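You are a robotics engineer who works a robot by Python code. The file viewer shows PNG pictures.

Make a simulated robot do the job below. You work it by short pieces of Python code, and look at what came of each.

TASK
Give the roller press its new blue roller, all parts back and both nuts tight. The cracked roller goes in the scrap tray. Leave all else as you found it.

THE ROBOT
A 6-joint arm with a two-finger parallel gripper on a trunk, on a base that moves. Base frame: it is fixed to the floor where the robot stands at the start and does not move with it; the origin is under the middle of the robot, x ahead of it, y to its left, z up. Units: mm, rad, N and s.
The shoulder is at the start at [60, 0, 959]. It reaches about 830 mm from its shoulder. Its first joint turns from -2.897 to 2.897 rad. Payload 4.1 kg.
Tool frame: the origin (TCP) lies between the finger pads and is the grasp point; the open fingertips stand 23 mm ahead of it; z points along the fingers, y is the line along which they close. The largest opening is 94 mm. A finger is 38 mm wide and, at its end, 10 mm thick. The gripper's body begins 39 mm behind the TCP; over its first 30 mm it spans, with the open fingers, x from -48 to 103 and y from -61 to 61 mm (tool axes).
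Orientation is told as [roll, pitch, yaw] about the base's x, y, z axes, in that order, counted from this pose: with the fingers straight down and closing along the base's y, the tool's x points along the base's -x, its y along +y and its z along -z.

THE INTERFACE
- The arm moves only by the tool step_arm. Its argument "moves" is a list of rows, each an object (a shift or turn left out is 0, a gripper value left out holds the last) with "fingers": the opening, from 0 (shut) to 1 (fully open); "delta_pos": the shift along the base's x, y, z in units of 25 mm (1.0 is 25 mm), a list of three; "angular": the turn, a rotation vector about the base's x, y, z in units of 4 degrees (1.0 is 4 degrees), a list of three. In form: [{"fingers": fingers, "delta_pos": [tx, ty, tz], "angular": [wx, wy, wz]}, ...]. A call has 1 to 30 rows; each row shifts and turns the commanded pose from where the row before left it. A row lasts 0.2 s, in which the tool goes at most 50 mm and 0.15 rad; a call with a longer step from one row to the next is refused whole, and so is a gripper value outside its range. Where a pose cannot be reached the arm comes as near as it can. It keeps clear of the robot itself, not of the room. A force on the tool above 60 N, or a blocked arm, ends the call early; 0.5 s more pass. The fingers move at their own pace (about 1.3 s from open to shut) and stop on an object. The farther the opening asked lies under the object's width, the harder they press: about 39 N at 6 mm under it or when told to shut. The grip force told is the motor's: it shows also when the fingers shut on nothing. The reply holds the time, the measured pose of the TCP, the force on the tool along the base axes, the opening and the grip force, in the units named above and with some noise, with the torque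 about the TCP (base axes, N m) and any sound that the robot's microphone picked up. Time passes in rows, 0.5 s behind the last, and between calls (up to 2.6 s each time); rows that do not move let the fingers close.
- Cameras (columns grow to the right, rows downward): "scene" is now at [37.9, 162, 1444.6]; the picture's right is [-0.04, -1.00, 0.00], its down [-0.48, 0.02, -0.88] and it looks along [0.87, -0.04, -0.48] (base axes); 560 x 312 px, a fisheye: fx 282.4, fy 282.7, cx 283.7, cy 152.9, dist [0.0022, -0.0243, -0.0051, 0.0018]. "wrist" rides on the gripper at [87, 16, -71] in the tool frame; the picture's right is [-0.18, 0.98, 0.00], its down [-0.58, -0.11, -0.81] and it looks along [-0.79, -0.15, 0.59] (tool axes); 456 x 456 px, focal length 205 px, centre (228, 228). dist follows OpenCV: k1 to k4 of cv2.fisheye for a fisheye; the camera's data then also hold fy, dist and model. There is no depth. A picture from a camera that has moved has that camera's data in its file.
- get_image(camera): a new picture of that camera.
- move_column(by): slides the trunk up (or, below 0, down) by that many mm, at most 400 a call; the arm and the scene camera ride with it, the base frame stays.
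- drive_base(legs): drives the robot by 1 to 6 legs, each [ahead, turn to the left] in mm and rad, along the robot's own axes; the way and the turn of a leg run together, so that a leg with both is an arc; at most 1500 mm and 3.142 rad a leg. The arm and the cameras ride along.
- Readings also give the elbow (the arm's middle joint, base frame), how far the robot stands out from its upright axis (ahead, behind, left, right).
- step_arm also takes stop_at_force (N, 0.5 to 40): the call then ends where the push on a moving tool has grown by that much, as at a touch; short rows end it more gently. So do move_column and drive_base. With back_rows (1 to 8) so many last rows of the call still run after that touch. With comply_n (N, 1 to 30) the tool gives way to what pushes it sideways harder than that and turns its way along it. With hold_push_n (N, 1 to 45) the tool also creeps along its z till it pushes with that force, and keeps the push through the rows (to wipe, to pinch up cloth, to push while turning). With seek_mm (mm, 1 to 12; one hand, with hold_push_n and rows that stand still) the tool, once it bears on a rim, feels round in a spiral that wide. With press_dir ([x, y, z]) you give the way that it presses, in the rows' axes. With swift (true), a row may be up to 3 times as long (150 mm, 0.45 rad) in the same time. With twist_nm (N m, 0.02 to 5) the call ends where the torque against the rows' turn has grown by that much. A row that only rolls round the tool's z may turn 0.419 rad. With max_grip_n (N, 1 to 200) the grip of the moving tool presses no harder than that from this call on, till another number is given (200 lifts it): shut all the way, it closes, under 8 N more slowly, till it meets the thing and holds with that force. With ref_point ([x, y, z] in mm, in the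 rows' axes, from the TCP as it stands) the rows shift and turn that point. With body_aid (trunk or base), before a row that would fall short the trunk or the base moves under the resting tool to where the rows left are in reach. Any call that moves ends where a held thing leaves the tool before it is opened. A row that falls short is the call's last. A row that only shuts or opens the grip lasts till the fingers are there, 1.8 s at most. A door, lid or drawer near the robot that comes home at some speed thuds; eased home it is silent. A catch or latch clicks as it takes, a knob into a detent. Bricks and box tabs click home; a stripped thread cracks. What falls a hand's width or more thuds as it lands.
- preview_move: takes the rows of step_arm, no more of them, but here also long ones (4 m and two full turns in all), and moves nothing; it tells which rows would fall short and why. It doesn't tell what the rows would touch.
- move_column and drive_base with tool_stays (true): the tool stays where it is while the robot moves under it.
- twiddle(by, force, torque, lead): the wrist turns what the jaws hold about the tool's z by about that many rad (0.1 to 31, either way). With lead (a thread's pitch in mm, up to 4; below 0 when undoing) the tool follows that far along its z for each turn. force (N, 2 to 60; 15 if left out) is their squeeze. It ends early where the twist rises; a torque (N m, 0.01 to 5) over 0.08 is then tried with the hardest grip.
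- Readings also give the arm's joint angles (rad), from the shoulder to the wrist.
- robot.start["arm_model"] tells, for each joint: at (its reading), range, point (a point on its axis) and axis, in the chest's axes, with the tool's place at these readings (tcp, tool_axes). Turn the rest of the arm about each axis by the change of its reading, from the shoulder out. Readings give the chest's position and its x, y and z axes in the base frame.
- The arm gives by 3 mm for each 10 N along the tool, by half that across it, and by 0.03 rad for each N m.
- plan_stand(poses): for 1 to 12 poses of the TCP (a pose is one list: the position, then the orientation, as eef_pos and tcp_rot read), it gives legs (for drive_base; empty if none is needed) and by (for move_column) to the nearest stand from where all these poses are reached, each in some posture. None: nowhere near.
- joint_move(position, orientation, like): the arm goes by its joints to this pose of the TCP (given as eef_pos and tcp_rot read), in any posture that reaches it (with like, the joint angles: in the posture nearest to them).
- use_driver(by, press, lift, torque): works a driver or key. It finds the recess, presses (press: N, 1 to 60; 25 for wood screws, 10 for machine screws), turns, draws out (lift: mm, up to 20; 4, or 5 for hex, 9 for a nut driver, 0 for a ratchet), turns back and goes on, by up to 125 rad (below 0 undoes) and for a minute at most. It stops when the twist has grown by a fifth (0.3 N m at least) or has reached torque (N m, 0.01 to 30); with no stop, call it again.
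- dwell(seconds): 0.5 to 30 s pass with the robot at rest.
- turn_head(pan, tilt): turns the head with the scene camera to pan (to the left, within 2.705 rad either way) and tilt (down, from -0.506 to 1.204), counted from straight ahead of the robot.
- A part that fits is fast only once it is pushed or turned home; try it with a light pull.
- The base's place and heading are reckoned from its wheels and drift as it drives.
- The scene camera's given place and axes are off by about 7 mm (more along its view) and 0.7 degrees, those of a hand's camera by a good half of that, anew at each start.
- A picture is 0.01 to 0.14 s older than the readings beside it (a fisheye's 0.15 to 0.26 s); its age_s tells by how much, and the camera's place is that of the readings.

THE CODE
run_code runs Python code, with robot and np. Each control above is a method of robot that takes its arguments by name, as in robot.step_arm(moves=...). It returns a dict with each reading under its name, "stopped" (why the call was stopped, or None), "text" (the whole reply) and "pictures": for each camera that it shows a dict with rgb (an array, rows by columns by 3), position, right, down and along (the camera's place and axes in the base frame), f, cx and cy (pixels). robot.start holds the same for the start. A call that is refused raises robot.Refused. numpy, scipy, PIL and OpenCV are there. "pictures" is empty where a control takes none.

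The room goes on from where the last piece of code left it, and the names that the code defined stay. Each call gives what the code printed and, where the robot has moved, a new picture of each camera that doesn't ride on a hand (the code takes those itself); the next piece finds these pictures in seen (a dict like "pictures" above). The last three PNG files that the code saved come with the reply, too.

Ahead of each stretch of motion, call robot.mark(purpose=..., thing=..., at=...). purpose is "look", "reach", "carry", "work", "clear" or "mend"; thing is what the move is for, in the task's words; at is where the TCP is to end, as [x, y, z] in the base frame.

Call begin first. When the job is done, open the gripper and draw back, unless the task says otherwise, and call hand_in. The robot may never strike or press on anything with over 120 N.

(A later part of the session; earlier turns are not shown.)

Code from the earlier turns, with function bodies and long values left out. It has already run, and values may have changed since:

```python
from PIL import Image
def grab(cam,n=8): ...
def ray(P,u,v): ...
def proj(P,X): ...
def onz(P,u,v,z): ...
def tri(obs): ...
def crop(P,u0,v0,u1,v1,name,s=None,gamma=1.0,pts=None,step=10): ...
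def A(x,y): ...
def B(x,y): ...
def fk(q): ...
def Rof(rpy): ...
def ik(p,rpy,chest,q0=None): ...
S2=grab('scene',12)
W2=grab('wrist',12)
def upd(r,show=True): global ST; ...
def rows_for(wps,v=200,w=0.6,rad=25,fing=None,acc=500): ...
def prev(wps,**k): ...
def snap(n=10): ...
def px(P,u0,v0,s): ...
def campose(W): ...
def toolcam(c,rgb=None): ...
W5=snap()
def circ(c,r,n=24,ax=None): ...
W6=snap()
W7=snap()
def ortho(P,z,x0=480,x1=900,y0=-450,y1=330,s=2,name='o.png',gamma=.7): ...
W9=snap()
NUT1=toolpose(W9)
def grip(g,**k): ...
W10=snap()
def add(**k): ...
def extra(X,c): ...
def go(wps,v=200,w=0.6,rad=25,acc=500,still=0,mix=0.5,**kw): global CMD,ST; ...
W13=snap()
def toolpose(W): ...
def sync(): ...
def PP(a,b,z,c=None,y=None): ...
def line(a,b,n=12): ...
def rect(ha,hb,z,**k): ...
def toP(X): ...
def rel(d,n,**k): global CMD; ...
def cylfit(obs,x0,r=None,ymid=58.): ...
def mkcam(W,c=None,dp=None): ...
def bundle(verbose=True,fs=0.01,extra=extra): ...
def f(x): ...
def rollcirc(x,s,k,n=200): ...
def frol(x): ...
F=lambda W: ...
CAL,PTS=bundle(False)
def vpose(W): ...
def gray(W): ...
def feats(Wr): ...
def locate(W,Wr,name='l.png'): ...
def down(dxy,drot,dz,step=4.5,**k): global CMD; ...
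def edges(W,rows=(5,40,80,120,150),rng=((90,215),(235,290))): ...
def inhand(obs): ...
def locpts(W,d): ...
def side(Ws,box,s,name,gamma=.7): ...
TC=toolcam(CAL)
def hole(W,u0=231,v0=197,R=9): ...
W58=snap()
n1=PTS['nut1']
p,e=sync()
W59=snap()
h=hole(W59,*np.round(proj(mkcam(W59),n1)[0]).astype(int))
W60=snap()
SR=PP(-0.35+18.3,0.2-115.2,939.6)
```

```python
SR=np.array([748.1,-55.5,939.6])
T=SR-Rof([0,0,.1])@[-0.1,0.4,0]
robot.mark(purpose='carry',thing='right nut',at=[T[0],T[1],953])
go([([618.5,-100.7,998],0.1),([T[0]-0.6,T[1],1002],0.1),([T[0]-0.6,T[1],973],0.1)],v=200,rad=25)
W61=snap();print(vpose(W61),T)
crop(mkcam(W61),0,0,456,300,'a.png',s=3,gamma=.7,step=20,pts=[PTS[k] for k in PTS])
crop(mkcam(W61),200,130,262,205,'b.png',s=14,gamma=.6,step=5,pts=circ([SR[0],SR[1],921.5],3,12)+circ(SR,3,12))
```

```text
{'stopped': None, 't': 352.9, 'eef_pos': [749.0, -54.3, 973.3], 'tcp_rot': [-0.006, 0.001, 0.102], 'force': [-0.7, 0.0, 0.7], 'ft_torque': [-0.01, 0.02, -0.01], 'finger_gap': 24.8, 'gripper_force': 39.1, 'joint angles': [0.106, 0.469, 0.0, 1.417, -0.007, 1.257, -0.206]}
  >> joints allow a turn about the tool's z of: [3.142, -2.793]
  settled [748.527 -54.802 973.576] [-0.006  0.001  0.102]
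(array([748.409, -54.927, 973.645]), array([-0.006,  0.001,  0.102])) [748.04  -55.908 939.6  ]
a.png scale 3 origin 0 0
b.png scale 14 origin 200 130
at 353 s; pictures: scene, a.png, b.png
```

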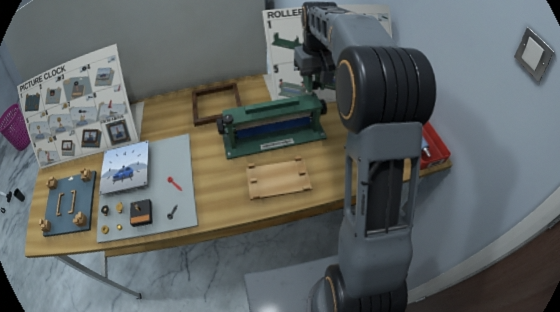

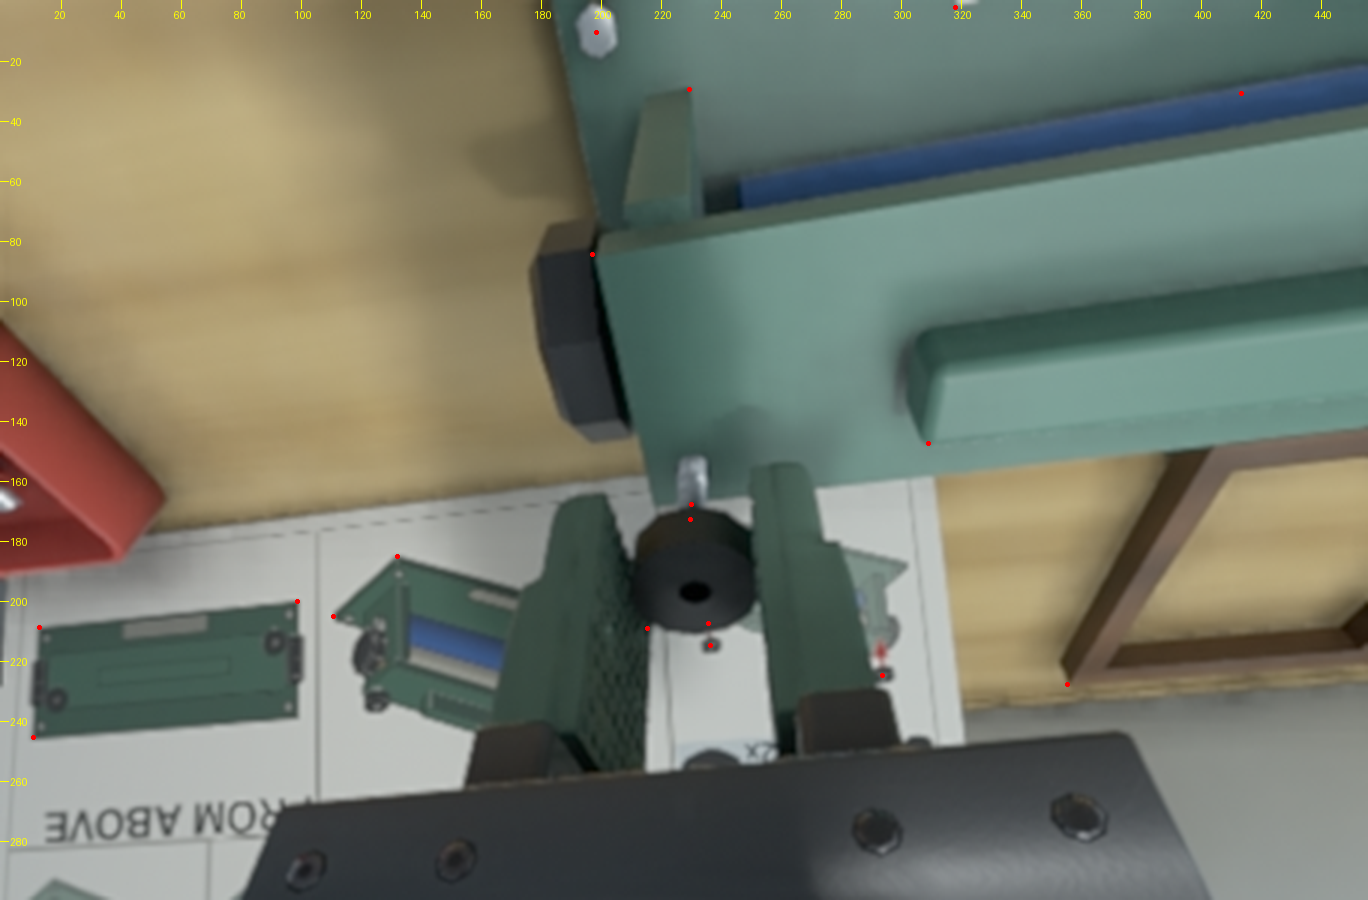

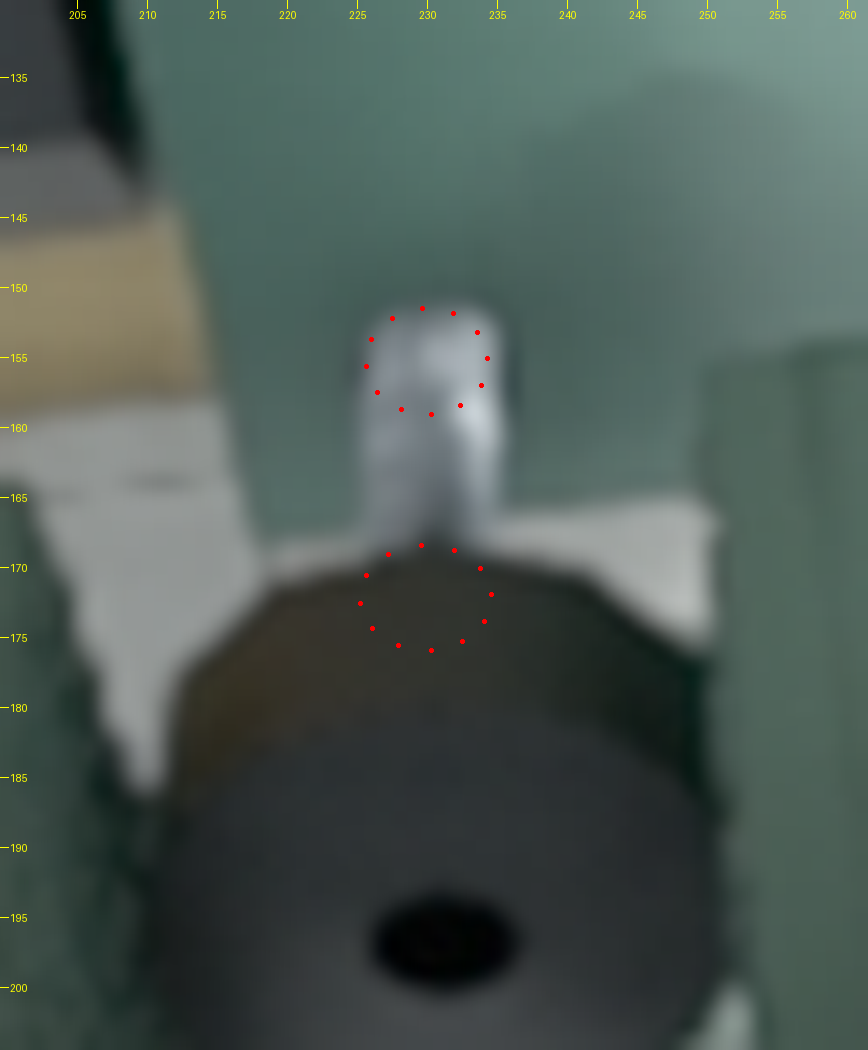

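```python
down([0,-0.2],[0,0,0],-23.5,step=2.0,stop_at_force=4)
W62=snap();print(vpose(W62))
crop(mkcam(W62),200,140,262,215,'b.png',s=14,gamma=.6,step=5,pts=circ([SR[0],SR[1],921.5],3,12)+circ(SR,3,12))
```

```text
{'stopped': "stopped in row 12: the force on the tool changed by as much as was asked; the commanded pose now lies on the row's line, as far along as the tool got", 't': 355.7, 'eef_pos': [747.6, -55.7, 952.5], 'tcp_rot': [-0.004, 0.003, 0.102], 'force': [-0.1, -0.3, 0.4], 'ft_torque': [0.07, 0.0, 0.01], 'finger_gap': 24.8, 'gripper_force': 39.1, 'joint angles': [0.108, 0.485, 0.0, 1.457, -0.005, 1.201, -0.208]}
  >> joints allow a turn about the tool's z of: [3.142, -2.793]
  >> stopped in row 12: the force on the tool changed by as much as was asked; the commanded pose now lies on the row's line, as far along as the tool got
(array([747.689, -56.049, 952.207]), array([-0.003,  0.003,  0.101]))
b.png scale 14 origin 200 140
at 356 s; pictures: scene, b.png
```

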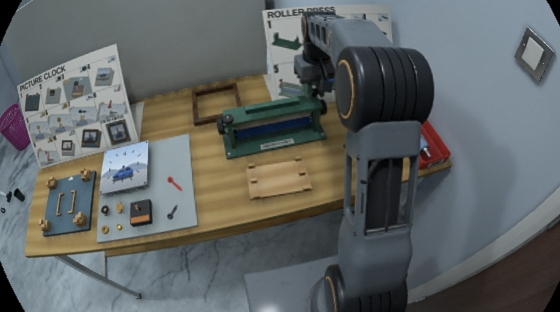

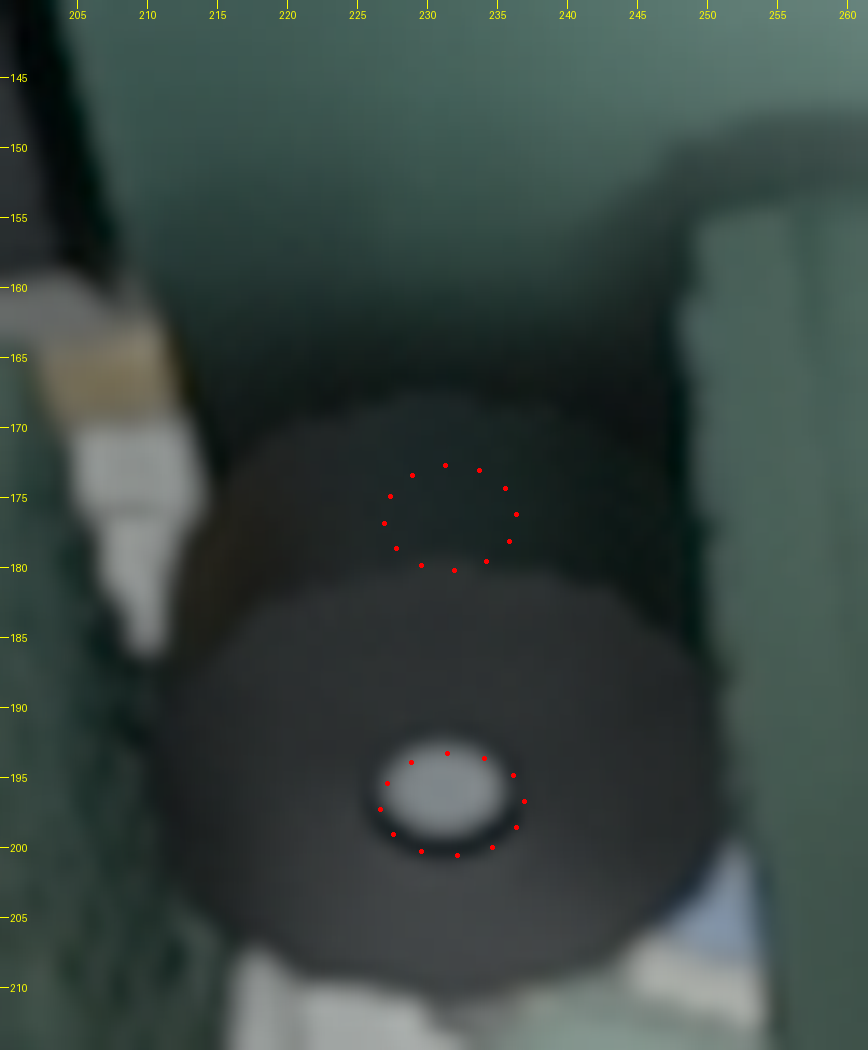

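```python
robot.mark(purpose='work',thing='right nut',at=[748,-55.6,947.5])
r=upd(robot.twiddle(by=31,force=15,torque=0.5,lead=1.0));print(sync());CMD=None
W63=snap()
crop(W63,0,0,456,300,'a.png',s=3,gamma=.7,step=20)
side([W5,W63],(195,150,265,225),10,'b.png',gamma=.55)
```

```text
{'stopped': 'the twist at the wrist rose to the torque asked for', 't': 428.4, 'eef_pos': [748.0, -56.6, 944.9], 'tcp_rot': [-0.001, 0.0, -1.046], 'force': [0.1, 0.0, -0.1], 'ft_torque': [0.02, 0.01, -0.03], 'finger_gap': 39.1, 'gripper_force': 0.1, 'joint angles': [0.11, 0.49, 0.0, 1.47, -0.002, 1.182, 0.937]}
  >> mean force: [-0.14, -0.33, 0.08]
  >> fingers rolled: 25.744
  >> strokes: 12
  >> stopped: the twist at the wrist rose to the torque asked for
(array([747.701, -56.069, 945.349]), array([-0.001, -0.001, -1.046]))
a.png scale 3 origin 0 0
b.png scale 10 origin 195 150
b.png scale 10 origin 195 150
at 428 s; pictures: scene, a.png, b.png
```

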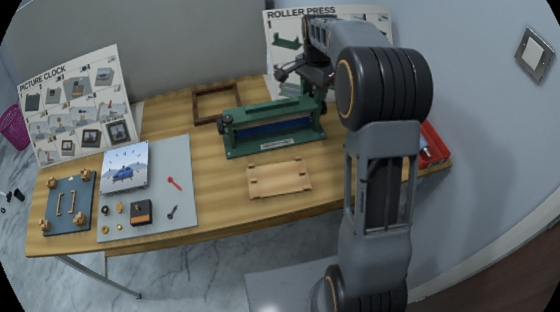

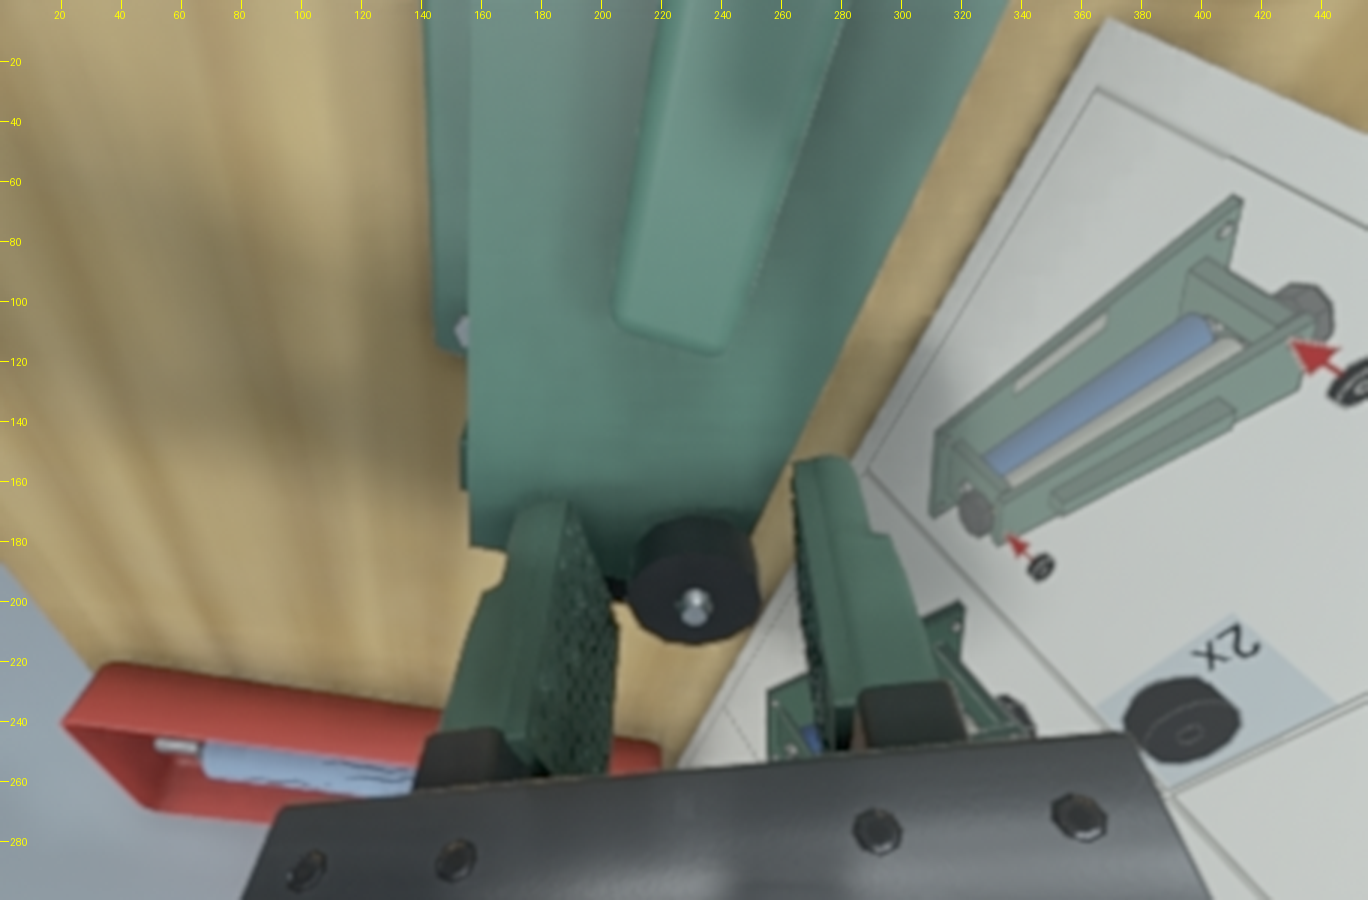

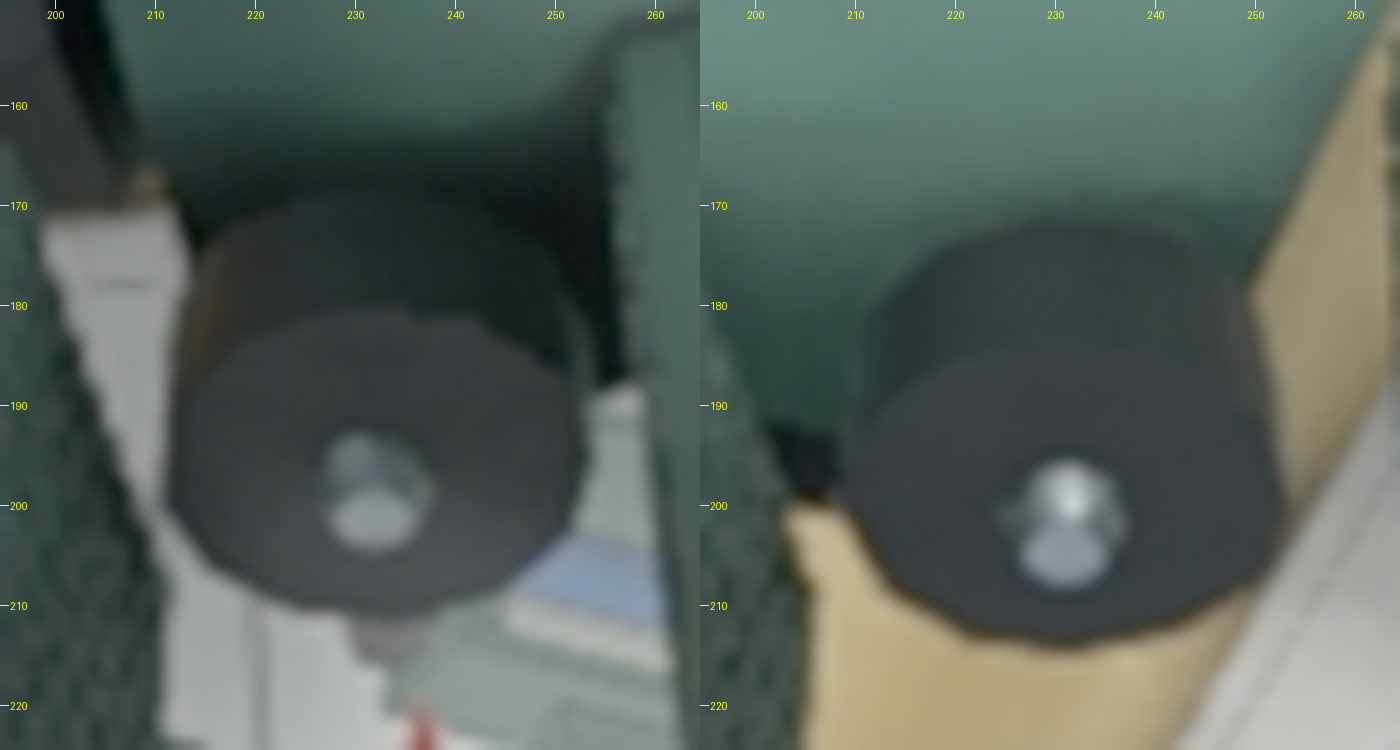

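```python
robot.mark(purpose='clear',thing='right nut',at=[565,-148,1030])
p,e=sync()
go([([p[0],p[1],1010],e),([565,-148,1030],0.0,94)],v=200,w=0.7,rad=30)
W64=snap();S22=grab('scene',12)
side([S2,S22],(180,50,420,210),4,'a.png')
side([W2,W64],(0,0,456,300),2,'b.png')
d=np.abs(S2['rgb']/S2['rgb'].mean()-S22['rgb']/S22['rgb'].mean()).max(2)*400
Image.fromarray(np.clip(d,0,255).astype(np.uint8)).resize((1680,936)).save('c.png')
```

```text
{'stopped': None, 't': 431.0, 'eef_pos': [565.5, -148.9, 1029.2], 'tcp_rot': [0.002, -0.003, 0.002], 'force': [-0.5, 0.5, 0.8], 'ft_torque': [0.04, 0.0, 0.01], 'finger_gap': 93.8, 'gripper_force': 0.2, 'joint angles': [0.435, -0.054, 0.0, 1.93, 0.002, 1.265, -0.435]}
  >> joints allow a turn about the tool's z of: [3.316, -2.443]
  settled [ 565.741 -148.441 1029.586] [ 0.002 -0.003  0.002]
a.png scale 4 origin 180 50
a.png scale 4 origin 180 50
b.png scale 2 origin 0 0
b.png scale 2 origin 0 0
at 431 s; pictures: scene, a.png, b.png, c.png
```

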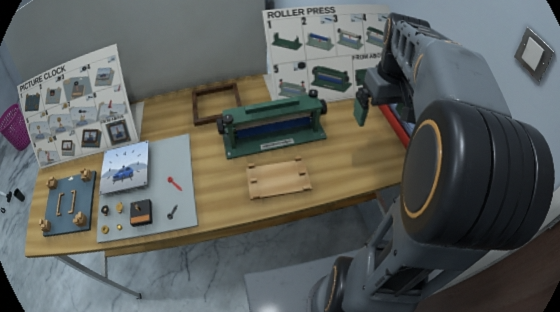

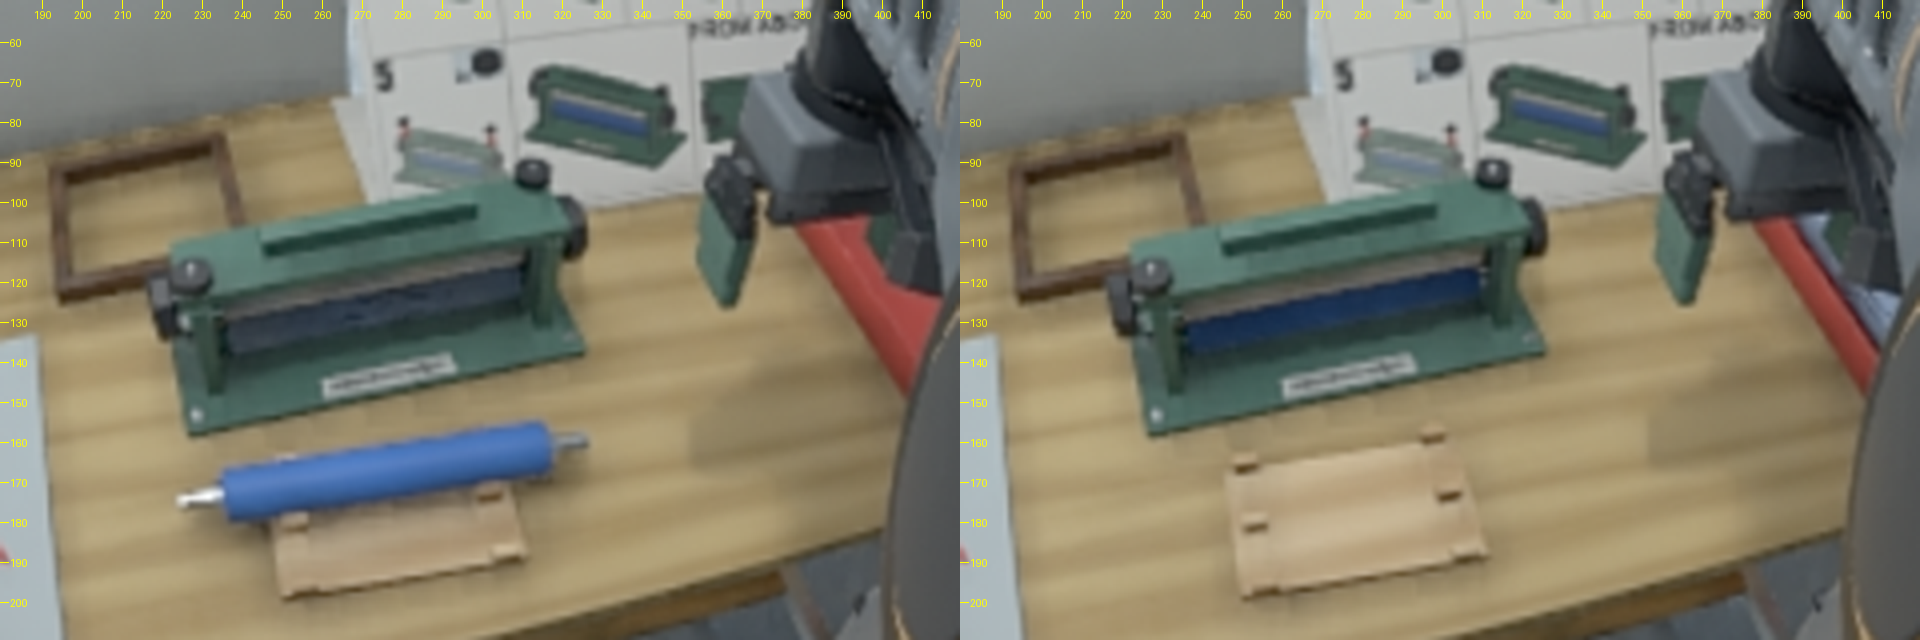

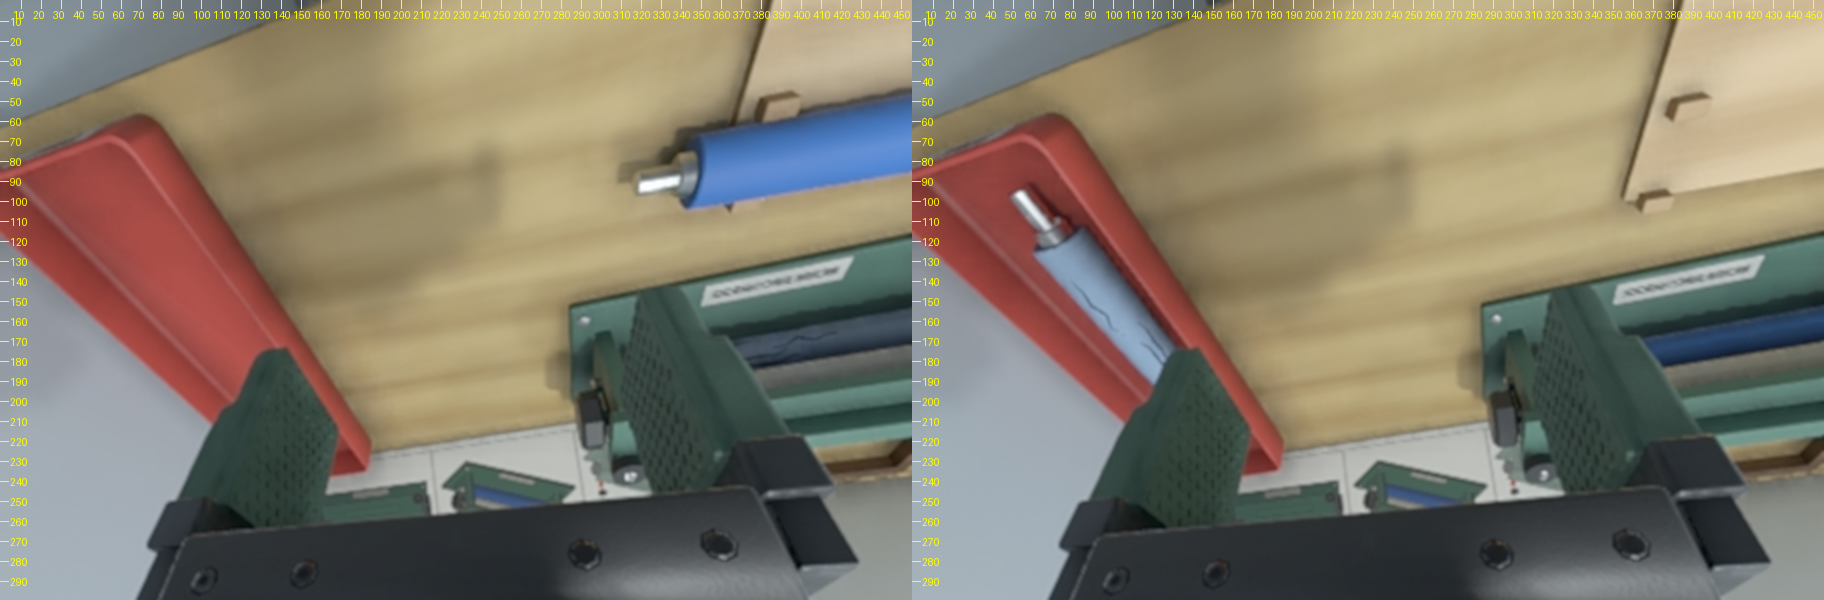

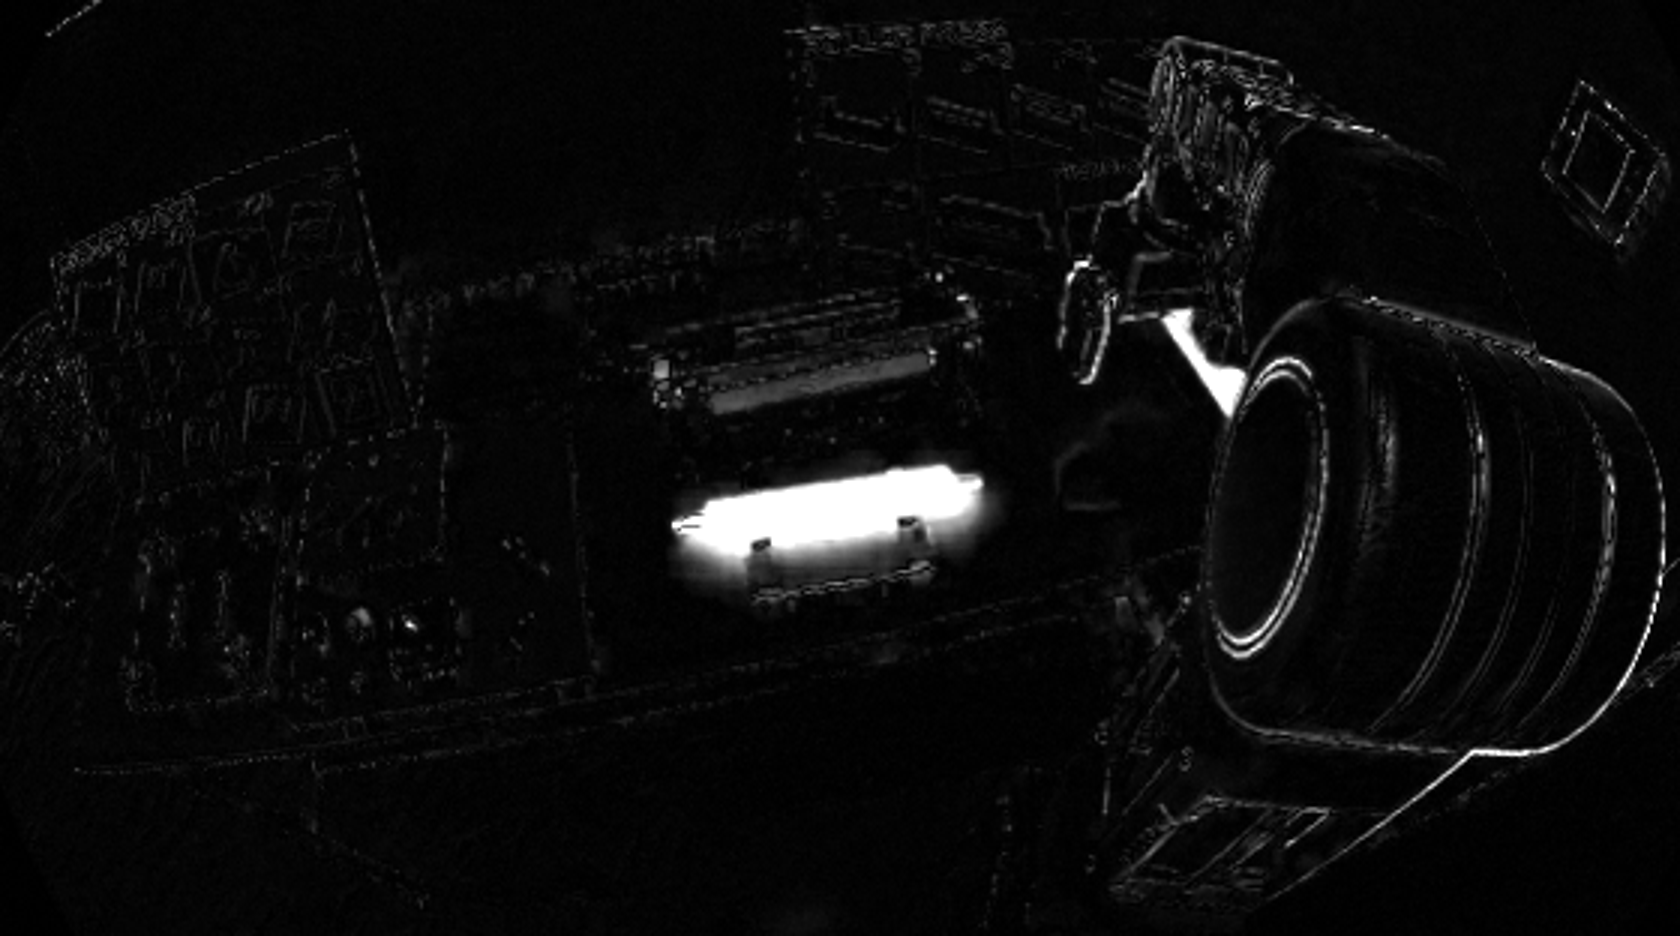

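Request:
hand_in()

```text
Handed in.
```

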